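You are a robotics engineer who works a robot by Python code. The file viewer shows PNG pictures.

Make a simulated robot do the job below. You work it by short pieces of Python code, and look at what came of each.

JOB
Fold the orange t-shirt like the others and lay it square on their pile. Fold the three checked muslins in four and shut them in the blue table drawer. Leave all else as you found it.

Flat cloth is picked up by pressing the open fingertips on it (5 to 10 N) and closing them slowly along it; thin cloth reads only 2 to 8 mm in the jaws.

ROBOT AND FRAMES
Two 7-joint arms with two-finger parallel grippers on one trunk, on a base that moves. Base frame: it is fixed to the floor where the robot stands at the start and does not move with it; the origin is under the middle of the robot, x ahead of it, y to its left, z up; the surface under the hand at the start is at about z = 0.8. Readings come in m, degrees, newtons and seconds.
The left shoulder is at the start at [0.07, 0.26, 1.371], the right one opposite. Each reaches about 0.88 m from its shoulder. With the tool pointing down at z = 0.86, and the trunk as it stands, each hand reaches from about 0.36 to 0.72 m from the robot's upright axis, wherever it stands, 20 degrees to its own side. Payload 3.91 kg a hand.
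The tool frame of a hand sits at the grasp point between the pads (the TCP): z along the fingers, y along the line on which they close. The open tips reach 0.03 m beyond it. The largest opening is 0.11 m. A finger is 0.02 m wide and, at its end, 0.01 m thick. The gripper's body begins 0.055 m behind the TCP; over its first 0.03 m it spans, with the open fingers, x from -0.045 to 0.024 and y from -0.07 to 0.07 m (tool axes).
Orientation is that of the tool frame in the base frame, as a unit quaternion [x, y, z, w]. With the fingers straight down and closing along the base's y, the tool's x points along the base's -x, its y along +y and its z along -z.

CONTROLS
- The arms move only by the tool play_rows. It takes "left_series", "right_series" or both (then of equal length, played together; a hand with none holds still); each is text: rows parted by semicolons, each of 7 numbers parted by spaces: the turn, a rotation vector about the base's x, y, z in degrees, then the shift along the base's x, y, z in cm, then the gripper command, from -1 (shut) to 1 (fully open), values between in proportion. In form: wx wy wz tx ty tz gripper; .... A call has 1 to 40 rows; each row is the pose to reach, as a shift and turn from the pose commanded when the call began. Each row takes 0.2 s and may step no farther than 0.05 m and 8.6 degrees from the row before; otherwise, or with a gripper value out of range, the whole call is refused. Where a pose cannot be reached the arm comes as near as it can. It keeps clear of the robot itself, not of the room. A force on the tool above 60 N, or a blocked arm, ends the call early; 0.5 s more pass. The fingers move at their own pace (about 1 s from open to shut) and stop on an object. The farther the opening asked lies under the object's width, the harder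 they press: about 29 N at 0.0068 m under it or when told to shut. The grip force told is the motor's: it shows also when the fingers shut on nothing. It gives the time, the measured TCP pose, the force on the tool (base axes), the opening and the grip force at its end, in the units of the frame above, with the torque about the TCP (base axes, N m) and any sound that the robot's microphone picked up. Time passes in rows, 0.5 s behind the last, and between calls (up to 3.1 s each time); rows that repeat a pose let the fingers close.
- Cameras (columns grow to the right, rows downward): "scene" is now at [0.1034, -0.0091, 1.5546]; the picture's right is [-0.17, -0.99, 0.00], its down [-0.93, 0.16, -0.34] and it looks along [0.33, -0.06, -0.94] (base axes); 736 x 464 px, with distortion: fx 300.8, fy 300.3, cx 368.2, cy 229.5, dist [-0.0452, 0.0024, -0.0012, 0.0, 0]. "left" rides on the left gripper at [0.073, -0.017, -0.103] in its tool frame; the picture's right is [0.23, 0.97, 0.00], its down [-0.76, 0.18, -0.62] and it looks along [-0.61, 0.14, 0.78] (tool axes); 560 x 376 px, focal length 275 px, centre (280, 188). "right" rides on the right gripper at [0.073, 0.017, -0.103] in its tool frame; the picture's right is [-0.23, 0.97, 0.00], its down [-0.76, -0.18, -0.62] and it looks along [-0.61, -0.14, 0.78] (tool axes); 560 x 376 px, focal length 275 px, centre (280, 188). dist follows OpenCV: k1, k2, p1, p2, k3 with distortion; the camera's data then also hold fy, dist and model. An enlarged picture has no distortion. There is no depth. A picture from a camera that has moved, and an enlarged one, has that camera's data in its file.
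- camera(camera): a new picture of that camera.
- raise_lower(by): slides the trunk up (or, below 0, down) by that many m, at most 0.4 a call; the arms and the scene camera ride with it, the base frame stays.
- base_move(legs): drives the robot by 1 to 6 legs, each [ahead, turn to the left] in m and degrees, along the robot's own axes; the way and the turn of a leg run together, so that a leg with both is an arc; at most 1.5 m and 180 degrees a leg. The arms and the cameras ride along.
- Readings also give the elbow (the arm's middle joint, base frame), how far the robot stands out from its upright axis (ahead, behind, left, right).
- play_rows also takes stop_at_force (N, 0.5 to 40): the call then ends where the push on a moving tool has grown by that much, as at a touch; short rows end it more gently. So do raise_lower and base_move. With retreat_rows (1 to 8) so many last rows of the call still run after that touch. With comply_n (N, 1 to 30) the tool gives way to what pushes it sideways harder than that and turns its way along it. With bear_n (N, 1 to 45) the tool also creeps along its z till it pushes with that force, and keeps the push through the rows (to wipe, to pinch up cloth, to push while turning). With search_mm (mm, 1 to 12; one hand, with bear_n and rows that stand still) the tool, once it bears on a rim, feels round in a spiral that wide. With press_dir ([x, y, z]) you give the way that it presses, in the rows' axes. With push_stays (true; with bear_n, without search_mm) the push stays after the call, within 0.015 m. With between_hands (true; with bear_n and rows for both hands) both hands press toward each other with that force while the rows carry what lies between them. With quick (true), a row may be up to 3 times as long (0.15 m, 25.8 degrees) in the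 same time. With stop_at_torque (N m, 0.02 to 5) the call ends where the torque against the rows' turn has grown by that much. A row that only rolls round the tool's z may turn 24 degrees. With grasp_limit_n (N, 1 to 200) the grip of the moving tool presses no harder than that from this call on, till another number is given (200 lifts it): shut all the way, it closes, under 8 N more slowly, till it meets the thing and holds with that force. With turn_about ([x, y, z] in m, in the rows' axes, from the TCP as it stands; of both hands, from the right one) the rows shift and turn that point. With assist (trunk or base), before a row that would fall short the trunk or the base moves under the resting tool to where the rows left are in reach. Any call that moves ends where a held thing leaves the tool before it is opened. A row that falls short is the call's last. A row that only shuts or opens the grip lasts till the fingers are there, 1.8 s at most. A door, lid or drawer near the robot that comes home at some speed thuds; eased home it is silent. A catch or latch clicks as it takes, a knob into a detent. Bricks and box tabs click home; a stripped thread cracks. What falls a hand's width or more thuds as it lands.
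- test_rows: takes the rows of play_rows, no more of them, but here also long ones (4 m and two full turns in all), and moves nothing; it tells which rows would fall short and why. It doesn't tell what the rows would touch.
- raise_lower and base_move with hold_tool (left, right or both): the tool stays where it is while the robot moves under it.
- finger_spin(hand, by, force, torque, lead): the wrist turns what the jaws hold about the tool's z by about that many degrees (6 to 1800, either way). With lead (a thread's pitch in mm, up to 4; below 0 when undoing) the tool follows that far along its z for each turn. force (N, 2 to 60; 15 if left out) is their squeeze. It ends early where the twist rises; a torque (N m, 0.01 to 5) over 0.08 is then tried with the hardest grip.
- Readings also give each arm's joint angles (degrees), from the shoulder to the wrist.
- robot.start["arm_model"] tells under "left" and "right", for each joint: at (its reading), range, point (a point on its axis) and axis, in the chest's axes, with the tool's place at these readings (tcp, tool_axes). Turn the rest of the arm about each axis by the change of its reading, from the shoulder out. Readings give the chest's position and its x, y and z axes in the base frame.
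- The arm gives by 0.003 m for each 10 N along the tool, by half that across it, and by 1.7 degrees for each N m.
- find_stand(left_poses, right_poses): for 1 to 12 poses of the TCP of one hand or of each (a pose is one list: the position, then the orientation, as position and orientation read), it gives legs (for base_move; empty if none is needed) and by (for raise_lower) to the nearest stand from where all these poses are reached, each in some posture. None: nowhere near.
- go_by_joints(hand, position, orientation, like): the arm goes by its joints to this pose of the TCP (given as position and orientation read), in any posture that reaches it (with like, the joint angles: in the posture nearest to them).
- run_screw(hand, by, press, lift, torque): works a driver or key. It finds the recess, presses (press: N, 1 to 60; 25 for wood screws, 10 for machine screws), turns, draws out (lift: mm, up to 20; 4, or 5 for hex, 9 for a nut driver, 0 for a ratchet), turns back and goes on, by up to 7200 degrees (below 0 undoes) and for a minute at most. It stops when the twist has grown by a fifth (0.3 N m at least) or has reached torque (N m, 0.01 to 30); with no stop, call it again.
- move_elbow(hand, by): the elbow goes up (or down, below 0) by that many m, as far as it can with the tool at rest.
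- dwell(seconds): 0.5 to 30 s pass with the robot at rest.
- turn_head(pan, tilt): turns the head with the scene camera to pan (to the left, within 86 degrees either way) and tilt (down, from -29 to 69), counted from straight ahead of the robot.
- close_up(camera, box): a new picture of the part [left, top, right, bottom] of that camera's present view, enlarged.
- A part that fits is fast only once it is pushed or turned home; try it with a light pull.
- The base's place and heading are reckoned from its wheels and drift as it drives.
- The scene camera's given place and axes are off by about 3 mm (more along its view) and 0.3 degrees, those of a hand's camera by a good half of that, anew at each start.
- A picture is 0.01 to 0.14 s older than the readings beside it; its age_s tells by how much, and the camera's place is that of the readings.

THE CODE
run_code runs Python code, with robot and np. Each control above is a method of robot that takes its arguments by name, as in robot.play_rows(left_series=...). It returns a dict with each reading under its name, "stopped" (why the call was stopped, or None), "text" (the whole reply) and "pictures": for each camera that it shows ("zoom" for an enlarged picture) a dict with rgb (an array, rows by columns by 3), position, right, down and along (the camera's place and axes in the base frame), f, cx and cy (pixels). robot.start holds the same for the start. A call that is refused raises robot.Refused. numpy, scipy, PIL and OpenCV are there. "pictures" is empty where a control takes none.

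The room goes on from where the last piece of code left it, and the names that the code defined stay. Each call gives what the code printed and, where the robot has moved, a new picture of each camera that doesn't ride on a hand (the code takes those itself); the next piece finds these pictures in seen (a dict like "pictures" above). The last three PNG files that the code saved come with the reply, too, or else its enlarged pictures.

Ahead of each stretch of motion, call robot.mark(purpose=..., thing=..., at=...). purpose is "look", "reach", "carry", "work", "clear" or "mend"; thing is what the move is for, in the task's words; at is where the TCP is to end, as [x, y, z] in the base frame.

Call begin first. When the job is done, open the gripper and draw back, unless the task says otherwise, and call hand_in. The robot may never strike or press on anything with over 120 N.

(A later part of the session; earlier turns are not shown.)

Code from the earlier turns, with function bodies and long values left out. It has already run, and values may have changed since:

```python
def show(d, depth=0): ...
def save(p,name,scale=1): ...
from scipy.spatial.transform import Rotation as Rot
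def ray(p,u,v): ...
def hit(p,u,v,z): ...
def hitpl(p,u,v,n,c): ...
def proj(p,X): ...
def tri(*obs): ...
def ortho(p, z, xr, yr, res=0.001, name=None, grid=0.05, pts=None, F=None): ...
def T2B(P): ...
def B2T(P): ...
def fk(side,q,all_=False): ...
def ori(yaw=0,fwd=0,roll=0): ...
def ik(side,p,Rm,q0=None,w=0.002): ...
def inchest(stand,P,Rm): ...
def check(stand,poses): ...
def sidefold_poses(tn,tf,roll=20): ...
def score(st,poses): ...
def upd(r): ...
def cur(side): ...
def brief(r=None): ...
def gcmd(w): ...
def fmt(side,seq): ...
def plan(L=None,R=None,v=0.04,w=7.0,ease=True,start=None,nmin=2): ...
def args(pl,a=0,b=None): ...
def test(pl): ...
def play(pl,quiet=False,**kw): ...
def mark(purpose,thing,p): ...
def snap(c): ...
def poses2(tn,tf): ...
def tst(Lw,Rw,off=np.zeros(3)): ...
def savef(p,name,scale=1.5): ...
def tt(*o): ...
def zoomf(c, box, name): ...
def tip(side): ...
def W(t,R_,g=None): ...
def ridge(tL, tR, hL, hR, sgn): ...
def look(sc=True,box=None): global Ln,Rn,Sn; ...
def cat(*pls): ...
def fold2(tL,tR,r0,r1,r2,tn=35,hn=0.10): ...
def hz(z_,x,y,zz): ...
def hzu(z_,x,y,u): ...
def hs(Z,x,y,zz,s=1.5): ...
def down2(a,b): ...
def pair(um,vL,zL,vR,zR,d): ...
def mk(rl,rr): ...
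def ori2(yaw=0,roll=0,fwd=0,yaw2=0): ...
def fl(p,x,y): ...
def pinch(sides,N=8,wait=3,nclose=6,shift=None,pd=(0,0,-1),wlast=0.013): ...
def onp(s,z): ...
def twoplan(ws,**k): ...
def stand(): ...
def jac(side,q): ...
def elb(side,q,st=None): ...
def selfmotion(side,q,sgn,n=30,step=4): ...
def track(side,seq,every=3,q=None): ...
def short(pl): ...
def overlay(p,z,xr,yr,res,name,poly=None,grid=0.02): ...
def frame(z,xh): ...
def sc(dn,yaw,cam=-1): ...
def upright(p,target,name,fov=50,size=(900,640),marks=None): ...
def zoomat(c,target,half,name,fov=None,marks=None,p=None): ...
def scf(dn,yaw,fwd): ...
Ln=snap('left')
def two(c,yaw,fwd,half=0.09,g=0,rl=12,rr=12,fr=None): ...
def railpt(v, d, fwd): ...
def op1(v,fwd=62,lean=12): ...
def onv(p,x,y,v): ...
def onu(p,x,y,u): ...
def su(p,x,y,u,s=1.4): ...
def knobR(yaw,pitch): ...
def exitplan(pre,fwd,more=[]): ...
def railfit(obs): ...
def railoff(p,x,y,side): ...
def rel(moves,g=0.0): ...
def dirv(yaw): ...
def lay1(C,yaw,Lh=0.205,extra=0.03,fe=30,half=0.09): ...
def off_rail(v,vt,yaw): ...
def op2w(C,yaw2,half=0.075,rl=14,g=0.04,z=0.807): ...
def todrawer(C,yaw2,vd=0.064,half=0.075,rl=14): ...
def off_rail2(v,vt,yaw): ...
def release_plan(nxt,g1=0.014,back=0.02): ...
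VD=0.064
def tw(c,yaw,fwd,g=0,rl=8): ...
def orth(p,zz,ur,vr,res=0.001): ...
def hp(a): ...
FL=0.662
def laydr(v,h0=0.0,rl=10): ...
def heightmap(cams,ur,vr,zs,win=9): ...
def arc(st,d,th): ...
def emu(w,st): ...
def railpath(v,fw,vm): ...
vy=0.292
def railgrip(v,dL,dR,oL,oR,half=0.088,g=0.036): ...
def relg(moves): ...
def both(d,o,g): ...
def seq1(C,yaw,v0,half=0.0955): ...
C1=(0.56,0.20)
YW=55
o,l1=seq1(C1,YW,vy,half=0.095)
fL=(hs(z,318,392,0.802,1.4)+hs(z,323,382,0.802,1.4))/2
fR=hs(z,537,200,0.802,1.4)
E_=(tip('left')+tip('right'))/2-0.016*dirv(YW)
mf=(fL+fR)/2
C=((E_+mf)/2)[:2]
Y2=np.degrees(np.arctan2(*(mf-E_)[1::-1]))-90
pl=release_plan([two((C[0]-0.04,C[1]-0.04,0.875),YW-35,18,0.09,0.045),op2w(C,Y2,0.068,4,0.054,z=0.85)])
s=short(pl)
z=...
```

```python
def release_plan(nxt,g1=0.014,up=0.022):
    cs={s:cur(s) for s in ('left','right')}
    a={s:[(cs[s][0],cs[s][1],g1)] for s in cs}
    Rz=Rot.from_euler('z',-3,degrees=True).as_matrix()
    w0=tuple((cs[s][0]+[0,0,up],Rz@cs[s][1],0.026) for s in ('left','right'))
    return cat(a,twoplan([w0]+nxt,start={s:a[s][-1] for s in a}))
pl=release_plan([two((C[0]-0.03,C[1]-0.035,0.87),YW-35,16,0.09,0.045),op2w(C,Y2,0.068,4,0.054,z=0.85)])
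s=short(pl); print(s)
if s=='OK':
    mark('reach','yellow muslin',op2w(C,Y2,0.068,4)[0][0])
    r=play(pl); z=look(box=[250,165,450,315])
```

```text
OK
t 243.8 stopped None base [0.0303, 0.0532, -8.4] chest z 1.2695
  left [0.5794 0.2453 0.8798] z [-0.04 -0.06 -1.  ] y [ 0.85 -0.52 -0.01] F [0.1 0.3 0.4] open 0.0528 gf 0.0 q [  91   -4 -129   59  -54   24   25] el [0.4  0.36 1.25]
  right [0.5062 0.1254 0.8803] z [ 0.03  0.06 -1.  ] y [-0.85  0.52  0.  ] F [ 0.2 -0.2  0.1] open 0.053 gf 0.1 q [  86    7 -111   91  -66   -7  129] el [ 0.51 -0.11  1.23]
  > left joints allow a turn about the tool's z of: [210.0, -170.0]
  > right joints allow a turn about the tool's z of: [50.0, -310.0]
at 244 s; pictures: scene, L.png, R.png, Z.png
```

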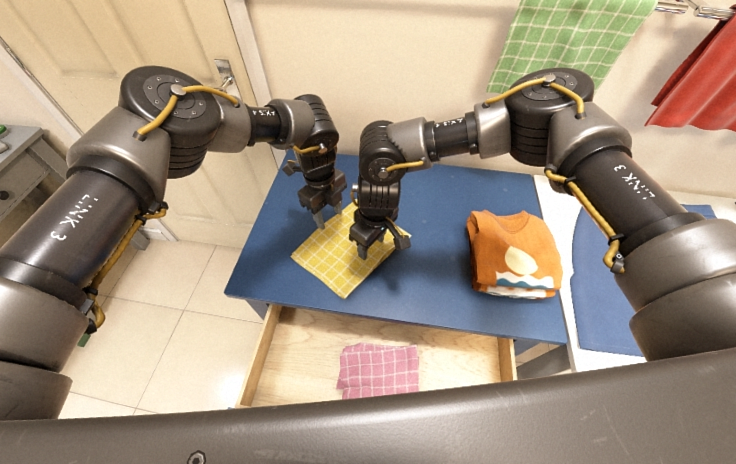

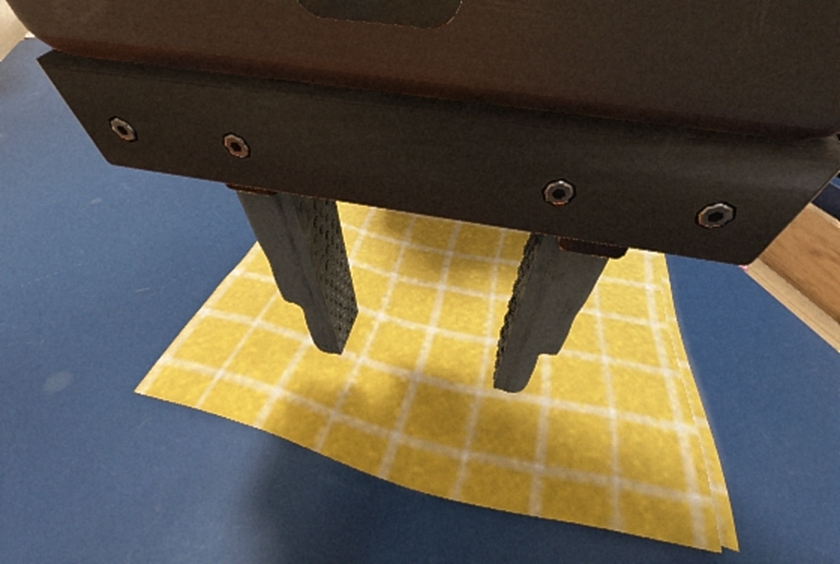

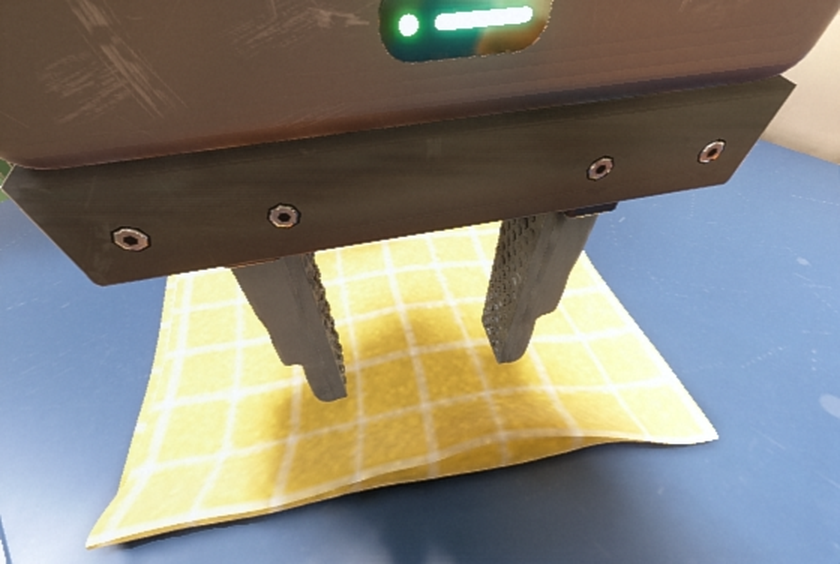

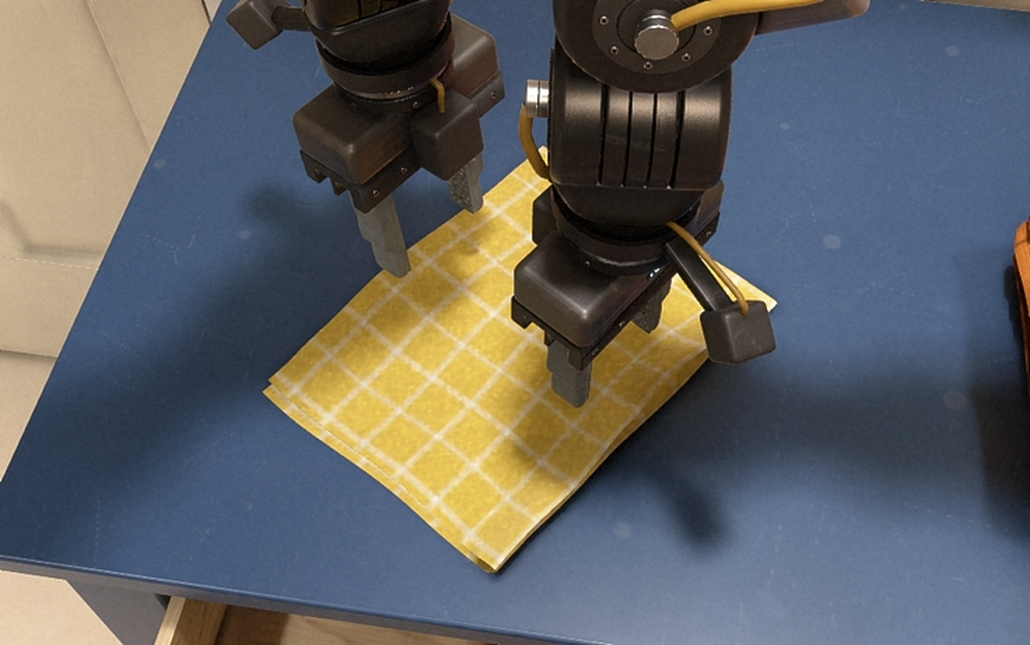

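```python
A_=(hz(Ln,721,552,0.802)+hz(Ln,739,551,0.802))/2; E_=hz(Ln,135,392,0.802); B_=hz(Rn,86,548,0.804); D_=hz(Rn,719,438,0.803)
print(A_,E_,B_,D_,'scene',hs(z,267,386,0.802,1.4),hs(z,495,572,0.803,1.4),hs(z,776,303,0.803,1.4))
mn=(B_+D_)/2; mf=(A_+E_)/2; Ls=np.linalg.norm(mf-mn); dd=(mf-mn)/Ls
e0=(hz(Rn,435,478,0.804)-mn)@dd; e1=(hz(Ln,386,480,0.803)-mn)@dd; print(mn,mf,Ls,e0,e1)
s0,s1=e0+0.029,e1-0.029; C=(mn+dd*(s0+s1)/2)[:2]; H2=(s1-s0)/2; Y2=np.degrees(np.arctan2(dd[1],dd[0]))-90; print(C,H2,Y2)
pl=twoplan([op2w(C,Y2,H2,3,0.053,z=0.806)],v=0.02); s=short(pl); print(s)
if s=='OK' and 0.06<H2<0.078 and abs(Y2+32)<6:
    mark('reach','yellow muslin',op2w(C,Y2,H2,3)[0][0])
    r=play(pl)
    r=pinch(['left','right'],N=8,wait=4,nclose=6); z=look(box=[270,180,430,300])
```

```text
[0.485 0.33  0.802] [0.697 0.196 0.802] [0.384 0.175 0.804] [0.587 0.03  0.803] scene [0.484 0.329 0.802] [0.388 0.171 0.803] [0.587 0.03  0.803]
[0.4855 0.1025 0.8035] [0.591 0.263 0.802] 0.1920748551997372 0.0025992470460583406 0.20008995951101774
[0.5412 0.1872] 0.0697453562324797 -33.31775362157943
OK
t 245.5 stopped None base [0.0303, 0.0532, -8.4] chest z 1.2696
  left [0.5798 0.2473 0.8368] z [-0.03 -0.05 -1.  ] y [ 0.84 -0.54  0.  ] F [-0.4  0.6  0.3] open 0.0528 gf 0.0 q [  85   -6 -128   52  -54   20   19] el [0.39 0.35 1.22]
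  right [0.5019 0.1274 0.8357] z [ 0.03  0.05 -1.  ] y [-0.84  0.54 -0.  ] F [-0.  -0.2  0.3] open 0.053 gf 0.0 q [  81    5 -113   86  -64   -9  127] el [ 0.5 -0.1  1.2]
  > left joints allow a turn about the tool's z of: [200.0, -190.0]
  > right joints allow a turn about the tool's z of: [50.0, -310.0]
t 254.0 stopped None base [0.0303, 0.0532, -8.5] chest z 1.2696
  left [0.5796 0.2466 0.8325] z [-0.03 -0.05 -1.  ] y [ 0.84 -0.54  0.  ] F [-1.2 -0.9  8.7] open 0.0034 gf 5.4 q [  84   -6 -128   51  -54   20   19] el [0.39 0.35 1.21]
  right [0.5019 0.1277 0.8321] z [ 0.03  0.05 -1.  ] y [-0.84  0.55  0.  ] F [0.6 1.  8.5] open 0.0065 gf 15.1 q [  80    5 -112   85  -63   -9  126] el [ 0.5 -0.1  1.2]
  > left joints allow a turn about the tool's z of: [200.0, -190.0]
  > right joints allow a turn about the tool's z of: [50.0, -310.0]
at 254 s; pictures: scene, L.png, R.png, Z.png
```

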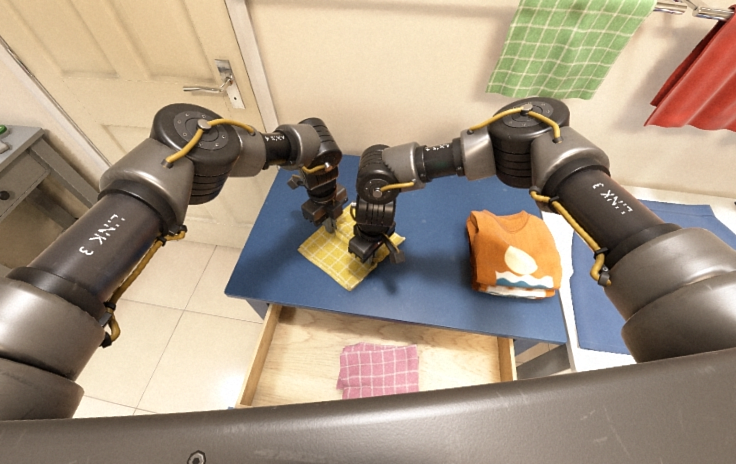

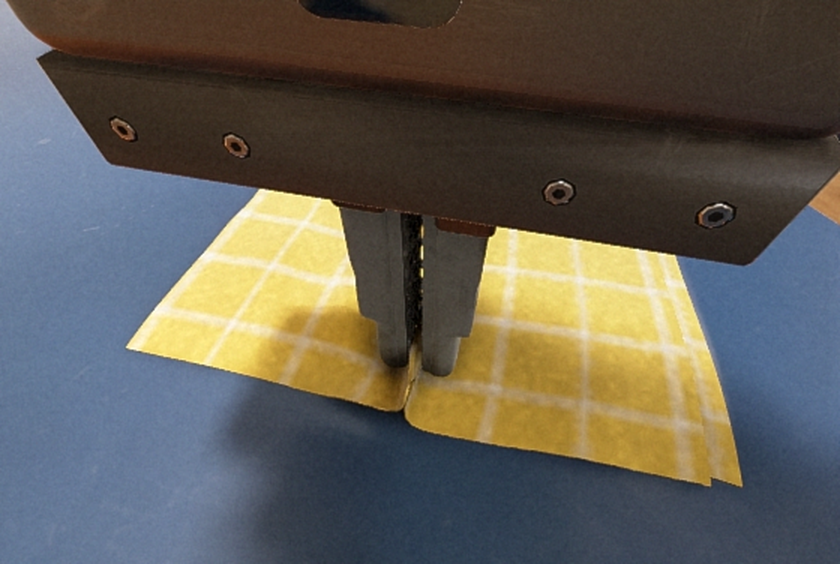

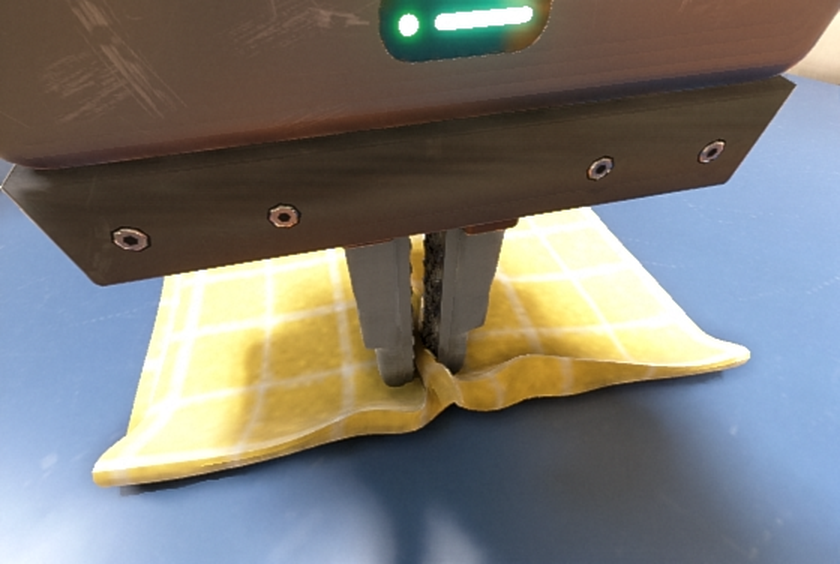

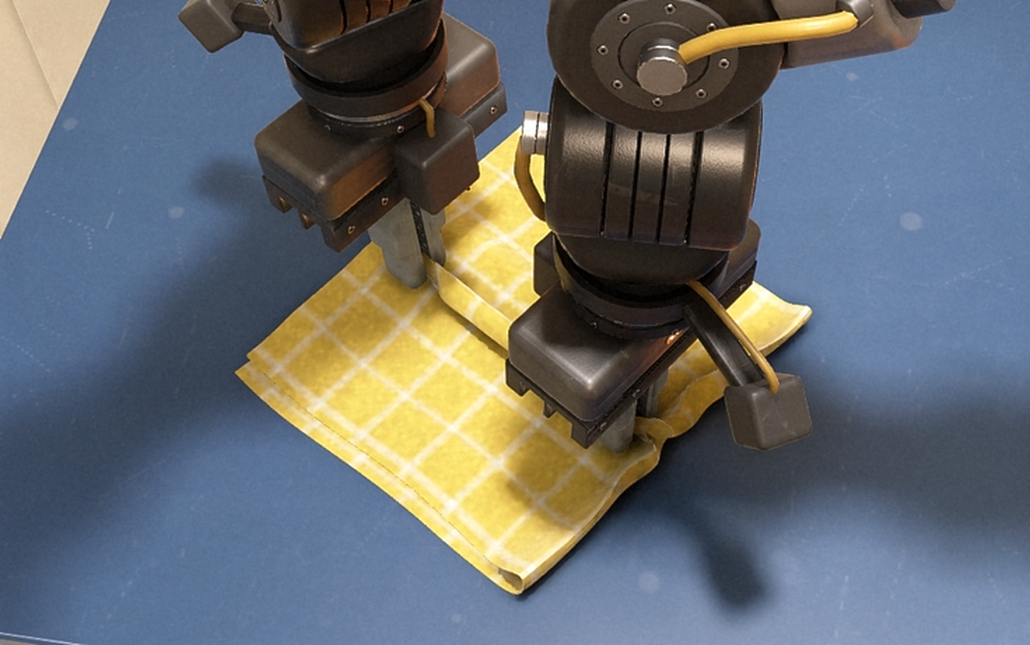

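```python
mark('work','yellow muslin',cur('left')[0]+[0,0,0.13])
mv=[((0,0,d),(0,0,d)) for d in (0.002,0.004,0.005,0.008,0.016,0.03,0.05,0.072,0.094,0.114,0.128,0.134)]
r=upd(robot.play_rows(**rel(mv))); brief(r); z=look(box=[250,130,450,280])
```

```text
t 256.9 stopped None base [0.0303, 0.0532, -8.4] chest z 1.2696
  left [0.5797 0.2471 0.9627] z [-0.03 -0.05 -1.  ] y [ 0.84 -0.54  0.  ] F [-0.8  0.1  0.1] open 0.0034 gf 5.3 q [  97    0 -117   65  -67   20   21] el [0.39 0.38 1.3 ]
  right [0.5023 0.127  0.9625] z [ 0.03  0.05 -1.  ] y [-0.84  0.55  0.  ] F [0.3 0.2 0. ] open 0.0031 gf 5.2 q [  96    7 -108   98  -70    1  137] el [ 0.51 -0.11  1.3 ]
  > left joints allow a turn about the tool's z of: [210.0, -160.0]
  > right joints allow a turn about the tool's z of: [30.0, -320.0]
at 258 s; pictures: scene, L.png, R.png, Z.png
```

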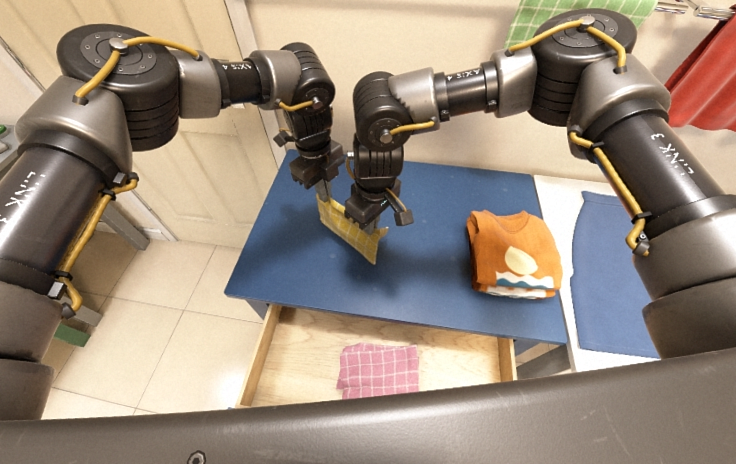

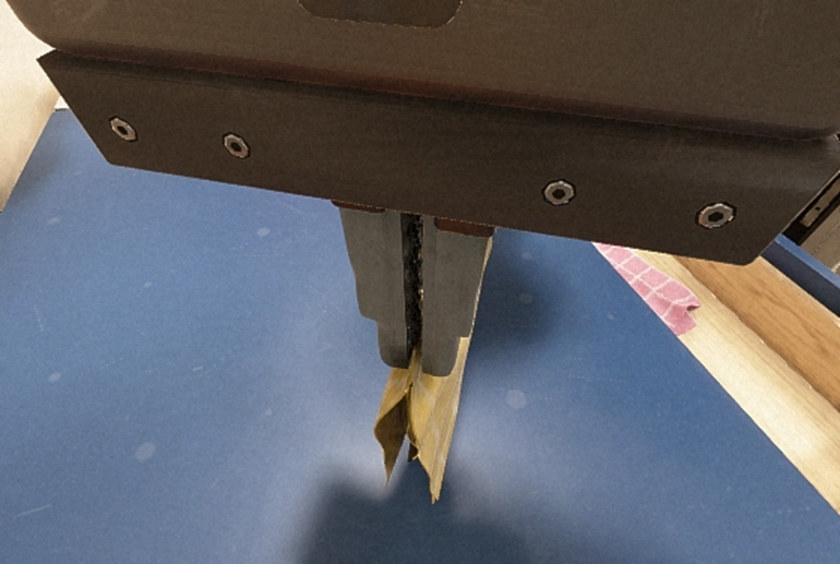

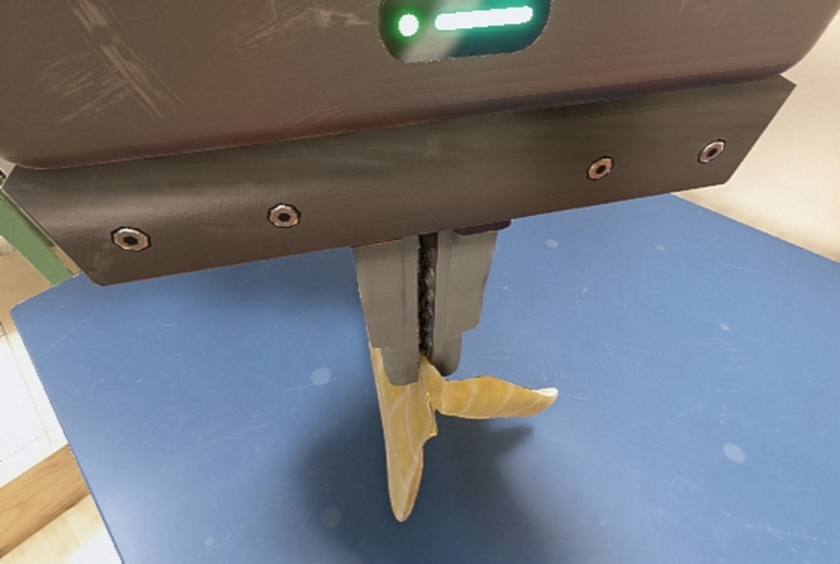

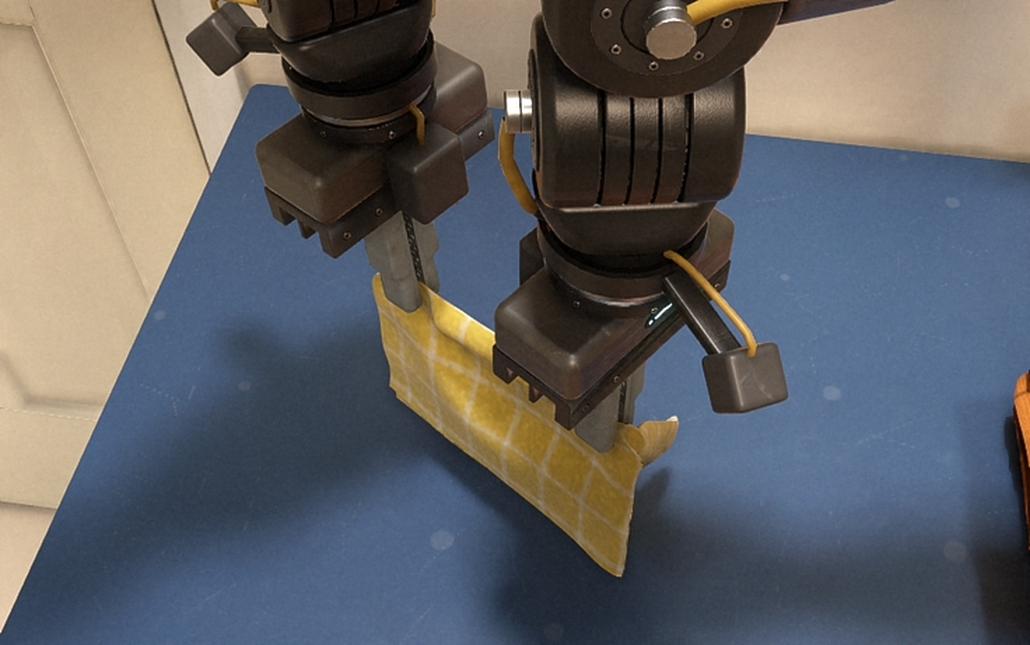

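```python
X,e=tt((z,675/1.4,420/1.4),fl(Rn,555,393)); tR=tip('right'); print('flare',X,e,'rel fwd/left/up',(X-tR)@dirv(Y2),(X-tR)@dirv(Y2+90),(X-tR)[2])
X,e=tt((z,620/1.4,574/1.4),fl(Rn,402,519)); print('near corner',X,e,(X-tR)@dirv(Y2),(X-tR)@dirv(Y2+90),(X-tR)[2])
mark('carry','yellow muslin',two((0.24,VD,0.69),0,15,H2)[0][0])
r=upd(robot.base_move(legs=[[-0.08,-13]])); brief(r); print(stand())
z=look(box=[200,200,520,420])
```

```text
flare [0.5789 0.0944 0.8384] [0.0006 0.0006] rel fwd/left/up 0.08200181712505662 0.013063257519244165 -0.09414972796583221
near corner [0.4728 0.1135 0.8332] [0.0007 0.0007] -0.017150571841547686 -0.02925486817430705 -0.09934972796583219
t 259.6 stopped None base [-0.0437, 0.0709, -21.2] chest z 1.2695
  left [0.5297 0.1011 0.9634] z [-0.03 -0.03 -1.  ] y [ 0.69 -0.73  0.  ] F [-0.5  0.1  0.5] open 0.0034 gf 5.7 q [  97   -1 -117   65  -67   20   21] el [0.38 0.28 1.3 ]
  right [0.4265 0.0026 0.9634] z [ 0.04  0.04 -1.  ] y [-0.69  0.72  0.  ] F [0.1 0.2 0.3] open 0.0031 gf 5.1 q [  96    7 -108   98  -70    1  137] el [ 0.38 -0.23  1.3 ]
(np.float64(-0.06821564986673342), np.float64(0.047008883344100326), np.float64(0.5), np.float64(1.2695))
at 260 s; pictures: scene, L.png, R.png, Z.png
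```

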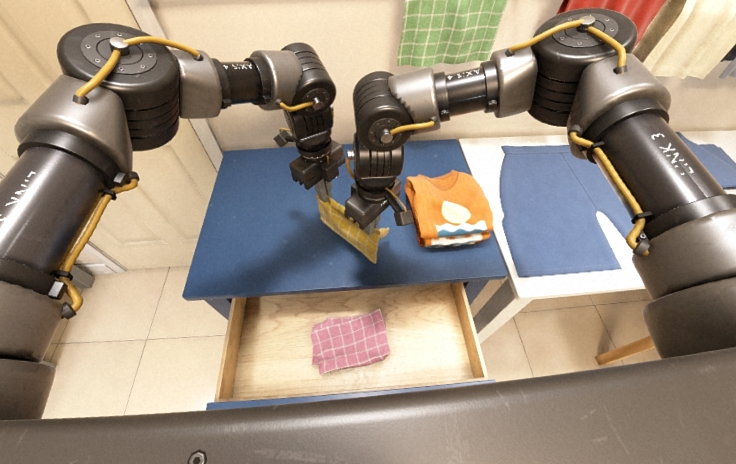

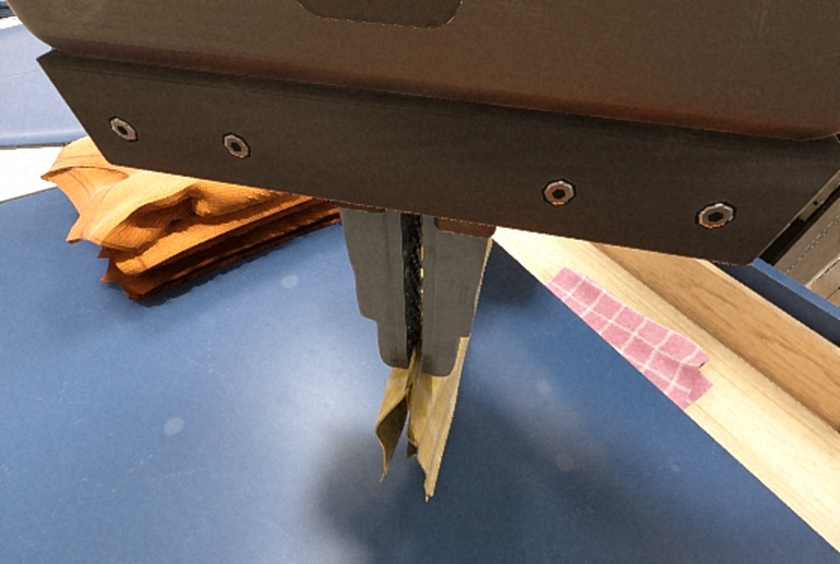

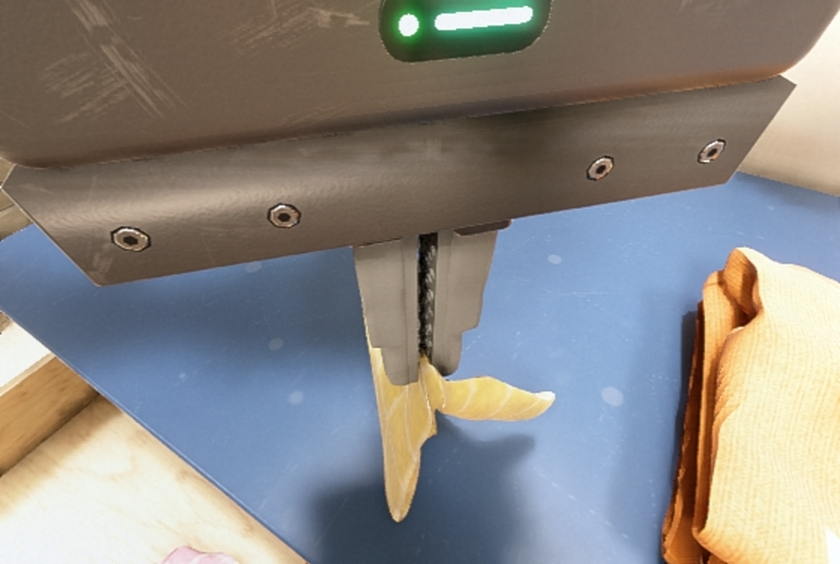

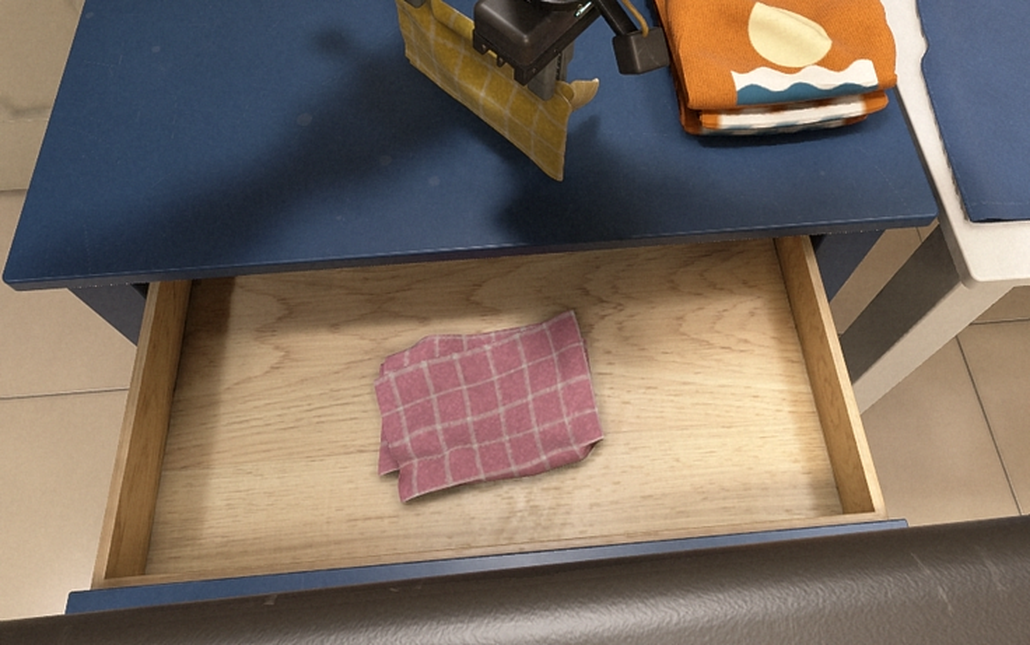

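```python
print('table corners',hs(z,3,277,0.8,1.4),hs(z,937,215,0.8,1.4),'drawer inner top',hs(z,104,578,0.745,1.4),hs(z,876,513,0.745,1.4))
print('pink',hs(z,374,383,0.675,1.4),hs(z,402,503,0.675,1.4),hs(z,604,438,0.675,1.4),hs(z,574,310,0.675,1.4))
VD=0.070
ws=[tw((0.38,0.06,0.945),-22,8,rl=6),tw((0.275,VD,0.915),-2,10,rl=8),tw((0.272,VD,0.86),0,14,rl=9),tw((0.305,VD,0.82),0,24,rl=9)]
lay=laydr(VD,0.010,rl=9)
pl=twoplan(ws,v=0.03); s=short(pl); print(s,len(pl['left']),'|',short(twoplan(ws+lay,v=0.03)))
```

```text
table corners [0.366 0.46  0.8  ] [ 0.353 -0.33   0.8  ] drawer inner top [0.144 0.357 0.745] [ 0.137 -0.225  0.745]
pink [0.289 0.173 0.675] [0.187 0.147 0.675] [ 0.224 -0.03   0.675] [ 0.342 -0.017  0.675]
OK 15 | OK
at 260 s; pictures: scene
```

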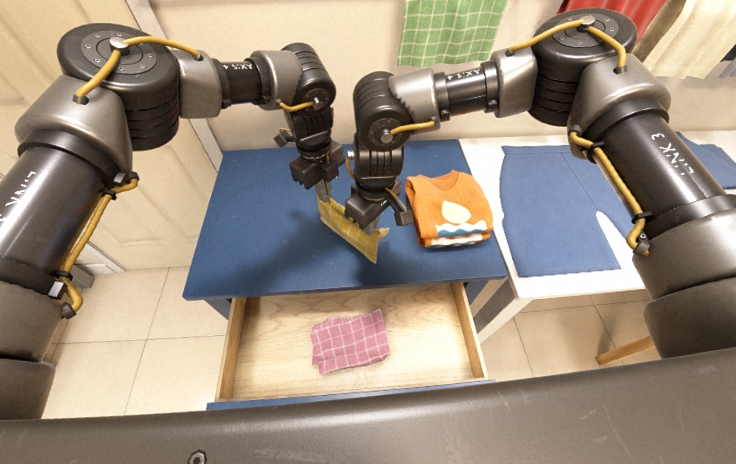

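```python
mark('carry','yellow muslin',lay[-1][0][0])
r=play(pl,grasp_limit_n=200); z=look(box=[230,230,470,410])
```

```text
t 263.9 stopped None base [-0.0436, 0.0709, -21.2] chest z 1.2697
  left [0.2946 0.1449 0.8458] z [ 0.4  -0.15 -0.9 ] y [ 0.91 -0.    0.4 ] F [-0.4 -0.3  0.2] open 0.0034 gf 5.5 q [  81    5 -128  128  -70  -56  122] el [0.37 0.32 1.19]
  right [ 0.2944 -0.004   0.8466] z [ 0.4   0.15 -0.91] y [-0.92 -0.01 -0.4 ] F [-0.3  0.7  0.4] open 0.0031 gf 5.5 q [  82   -4 -128  124  -70  -51  127] el [ 0.37 -0.16  1.2 ]
  > left joints allow a turn about the tool's z of: [290.0, -50.0]
  > right joints allow a turn about the tool's z of: [40.0, -300.0]
at 265 s; pictures: scene, L.png, R.png, Z.png
```

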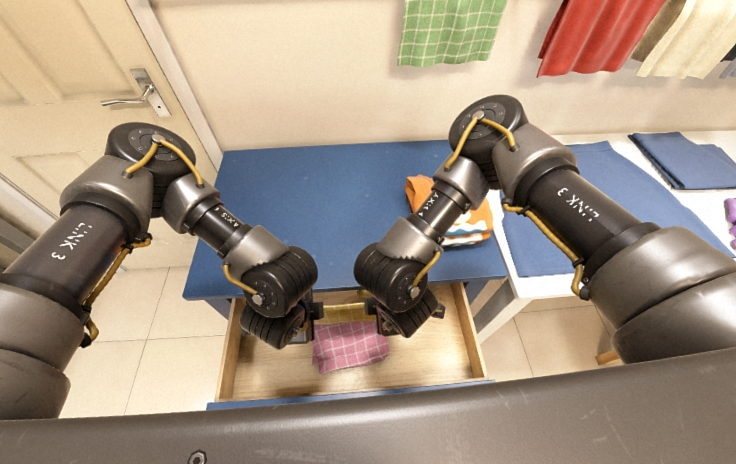

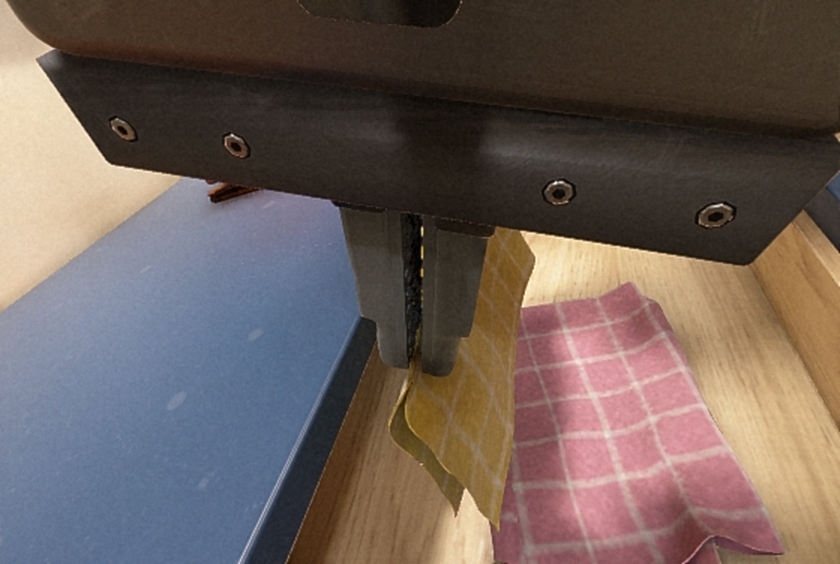

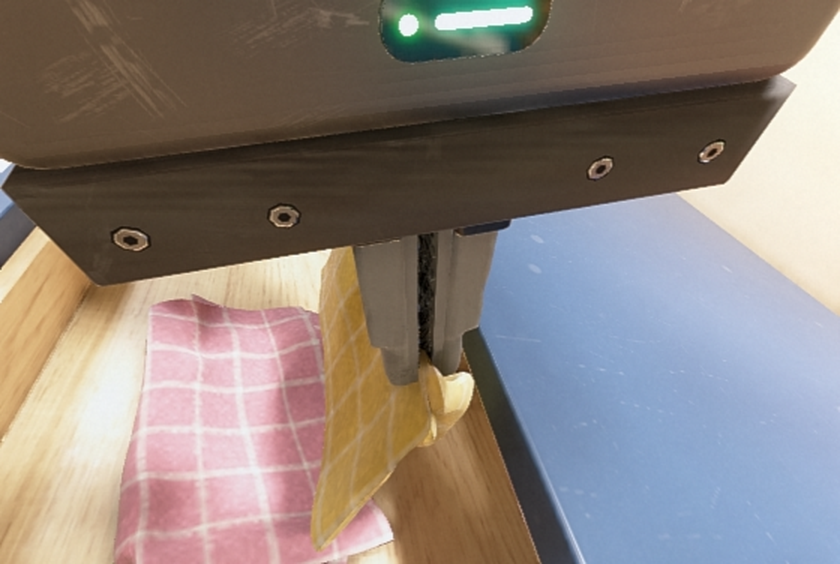

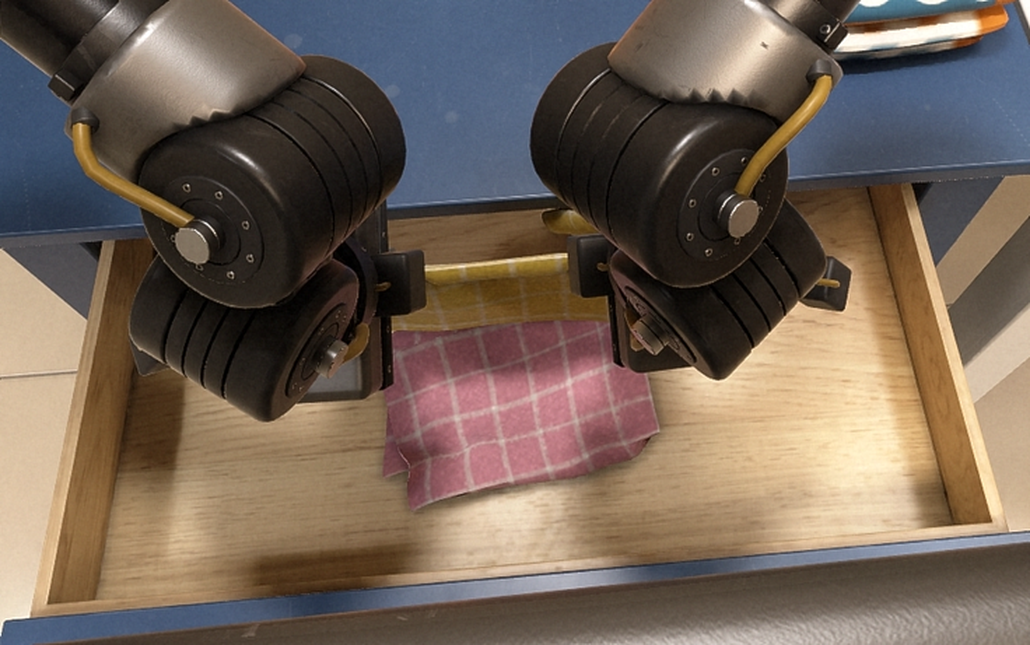

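```python
zr2=zoomf('right',[340,330,550,470],'R.png')
z2=robot.close_up(camera='scene',box=[320,260,400,320])['pictures']['zoom']; save(z2,'Z.png',1.4)
zl=zoomf('left',[330,330,600,540],'L.png')
```

```text
at 265 s; pictures: R.png, Z.png, L.png
```

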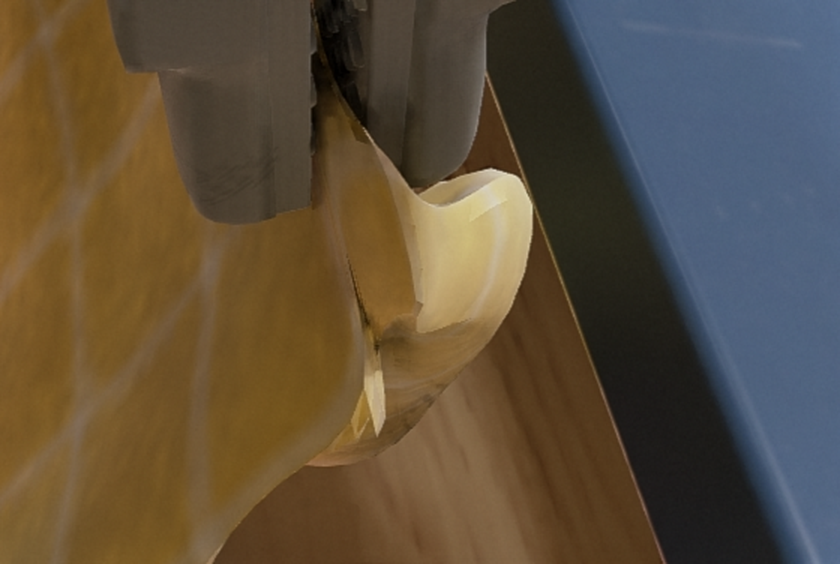

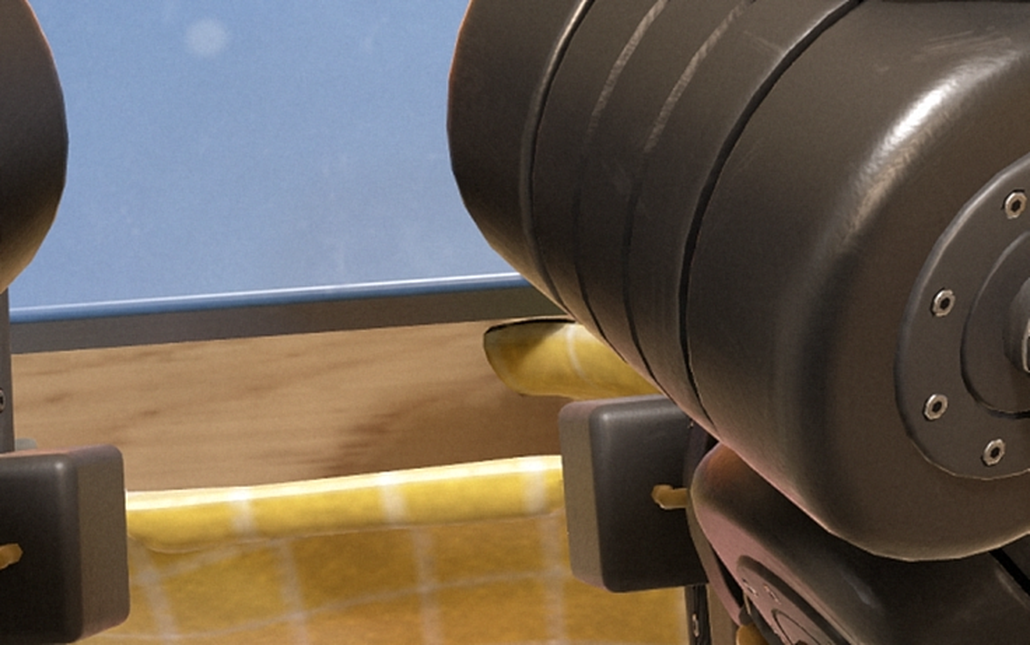

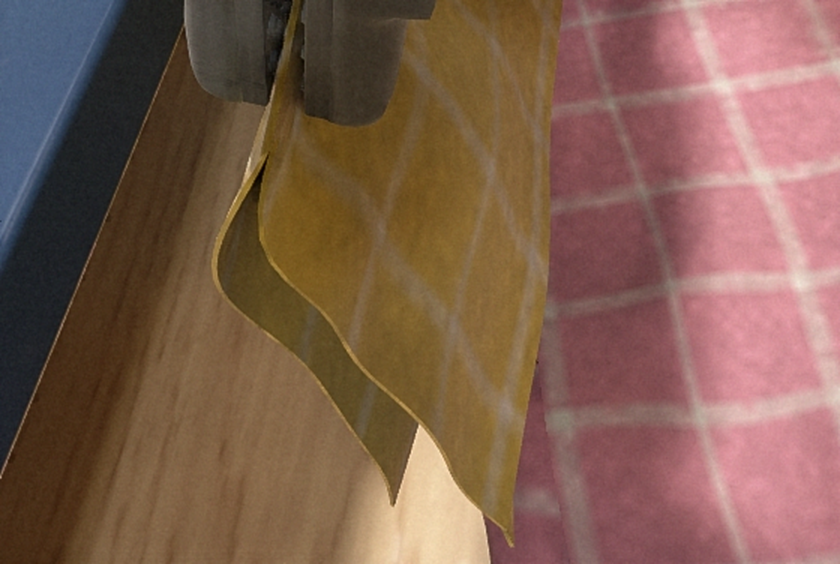

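```python
z0=FL+0.010
lay=[tw((0.336,VD-0.016,z0+0.118),0,26,rl=9),tw((0.33,VD-0.016,z0+0.092),0,24,rl=9),tw((0.288,VD-0.012,z0+0.066),0,20,rl=9),tw((0.245,VD+0.002,z0+0.034),0,15,rl=9),tw((0.222,VD+0.008,z0+0.02),0,14,rl=9)]
pl=twoplan(lay,v=0.018); s=short(pl); print(s,len(pl['left']))
if s=='OK':
    mark('carry','yellow muslin',lay[-1][0][0])
    r=play(pl); z=look(box=[280,280,420,380])
```

```text
OK 14
t 268.3 stopped None base [-0.0436, 0.0709, -21.2] chest z 1.2699
  left [0.2138 0.1531 0.7207] z [ 0.24 -0.16 -0.96] y [0.97 0.   0.25] F [-0.3 -0.6  0.6] open 0.0034 gf 5.5 q [  57   17 -125  115  -45  -61   82] el [0.3  0.39 1.06]
  right [0.214  0.004  0.7205] z [ 0.25  0.16 -0.95] y [-0.97  0.01 -0.25] F [0.1 0.5 0.3] open 0.0031 gf 5.0 q [  59    4 -126  109  -54  -58   98] el [ 0.32 -0.21  1.06]
  > left joints allow a turn about the tool's z of: [270.0, -300.0]
  > right joints allow a turn about the tool's z of: [290.0, -280.0]
at 268 s; pictures: scene, L.png, R.png, Z.png
```

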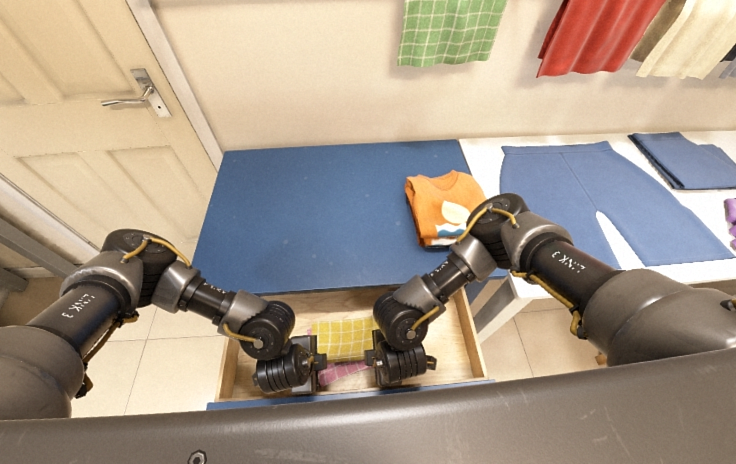

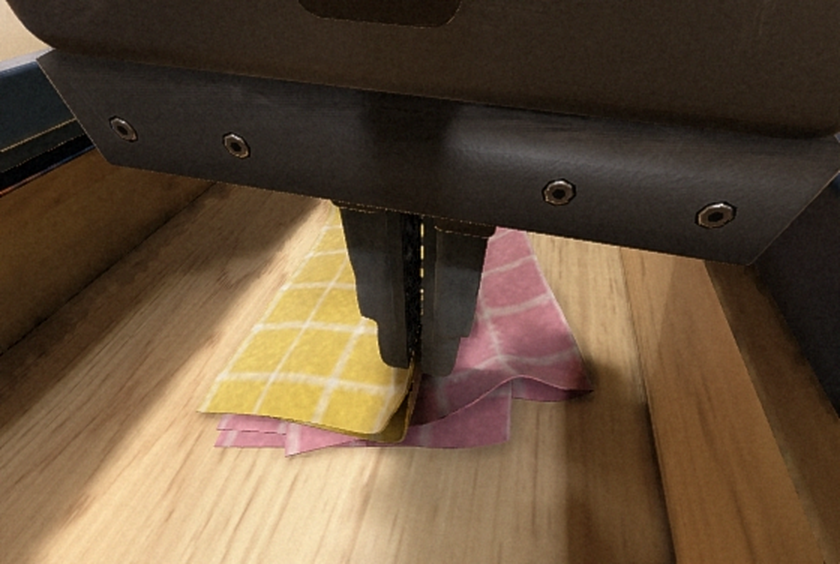

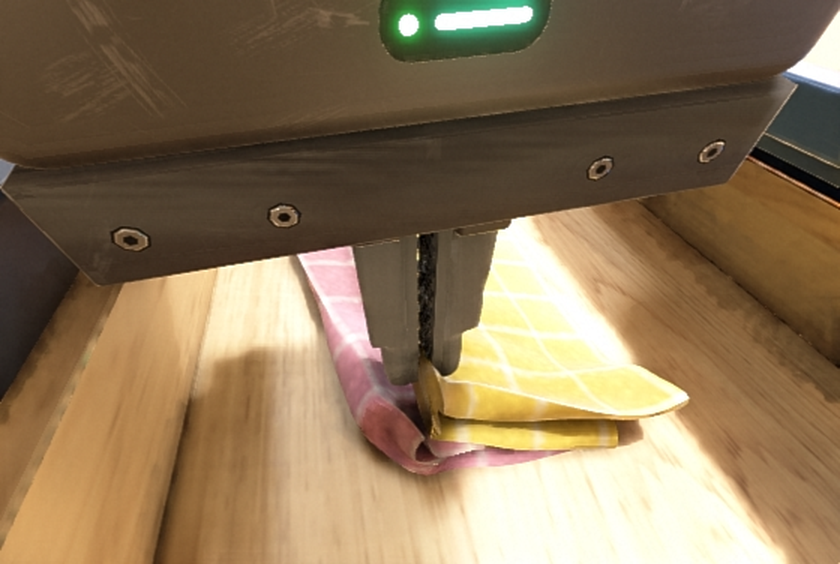

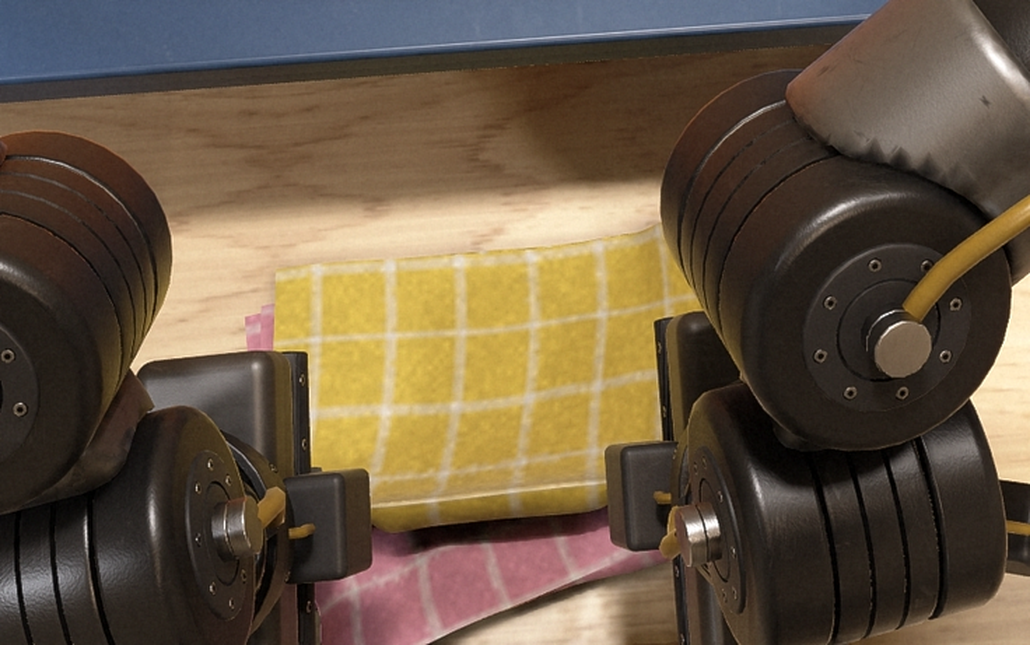

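```python
def release_drawer(v,zt):
    b={s:[(*cur(s),0.02)] for s in ('left','right')}
    c=twoplan([tw((0.221,v,zt+0.025),0,14,g=0.026,rl=9),tw((0.222,v,zt+0.07),0,15,g=0.03,rl=10),two((0.30,v-0.01,0.85),0,25,0.085,0.035)],start={s:b[s][-1] for s in b},v=0.03)
    return cat(b,c)
pl=release_drawer(VD+0.008,z0+0.02); s=short(pl); print(s)
if s=='OK':
    mark('clear','yellow muslin',pl['left'][-1][0])
    r=play(pl); z=look(box=[280,285,420,385])
```

```text
OK
t 271.3 stopped None base [-0.0436, 0.0709, -21.2] chest z 1.2694
  left [0.2884 0.1592 0.8772] z [ 0.41 -0.21 -0.89] y [ 0.91 -0.    0.42] F [-0.7  0.6  0.4] open 0.0343 gf 0.0 q [  84    7 -129  136  -71  -58  126] el [0.38 0.33 1.21]
  right [ 0.2885 -0.0228  0.877 ] z [ 0.41  0.21 -0.89] y [-0.91 -0.   -0.42] F [-0.3 -0.2  0.3] open 0.0341 gf 0.0 q [  85   -1 -128  133  -73  -54  132] el [ 0.38 -0.18  1.22]
  > left joints allow a turn about the tool's z of: [300.0, -40.0]
  > right joints allow a turn about the tool's z of: [40.0, -300.0]
at 271 s; pictures: scene, L.png, R.png, Z.png
```

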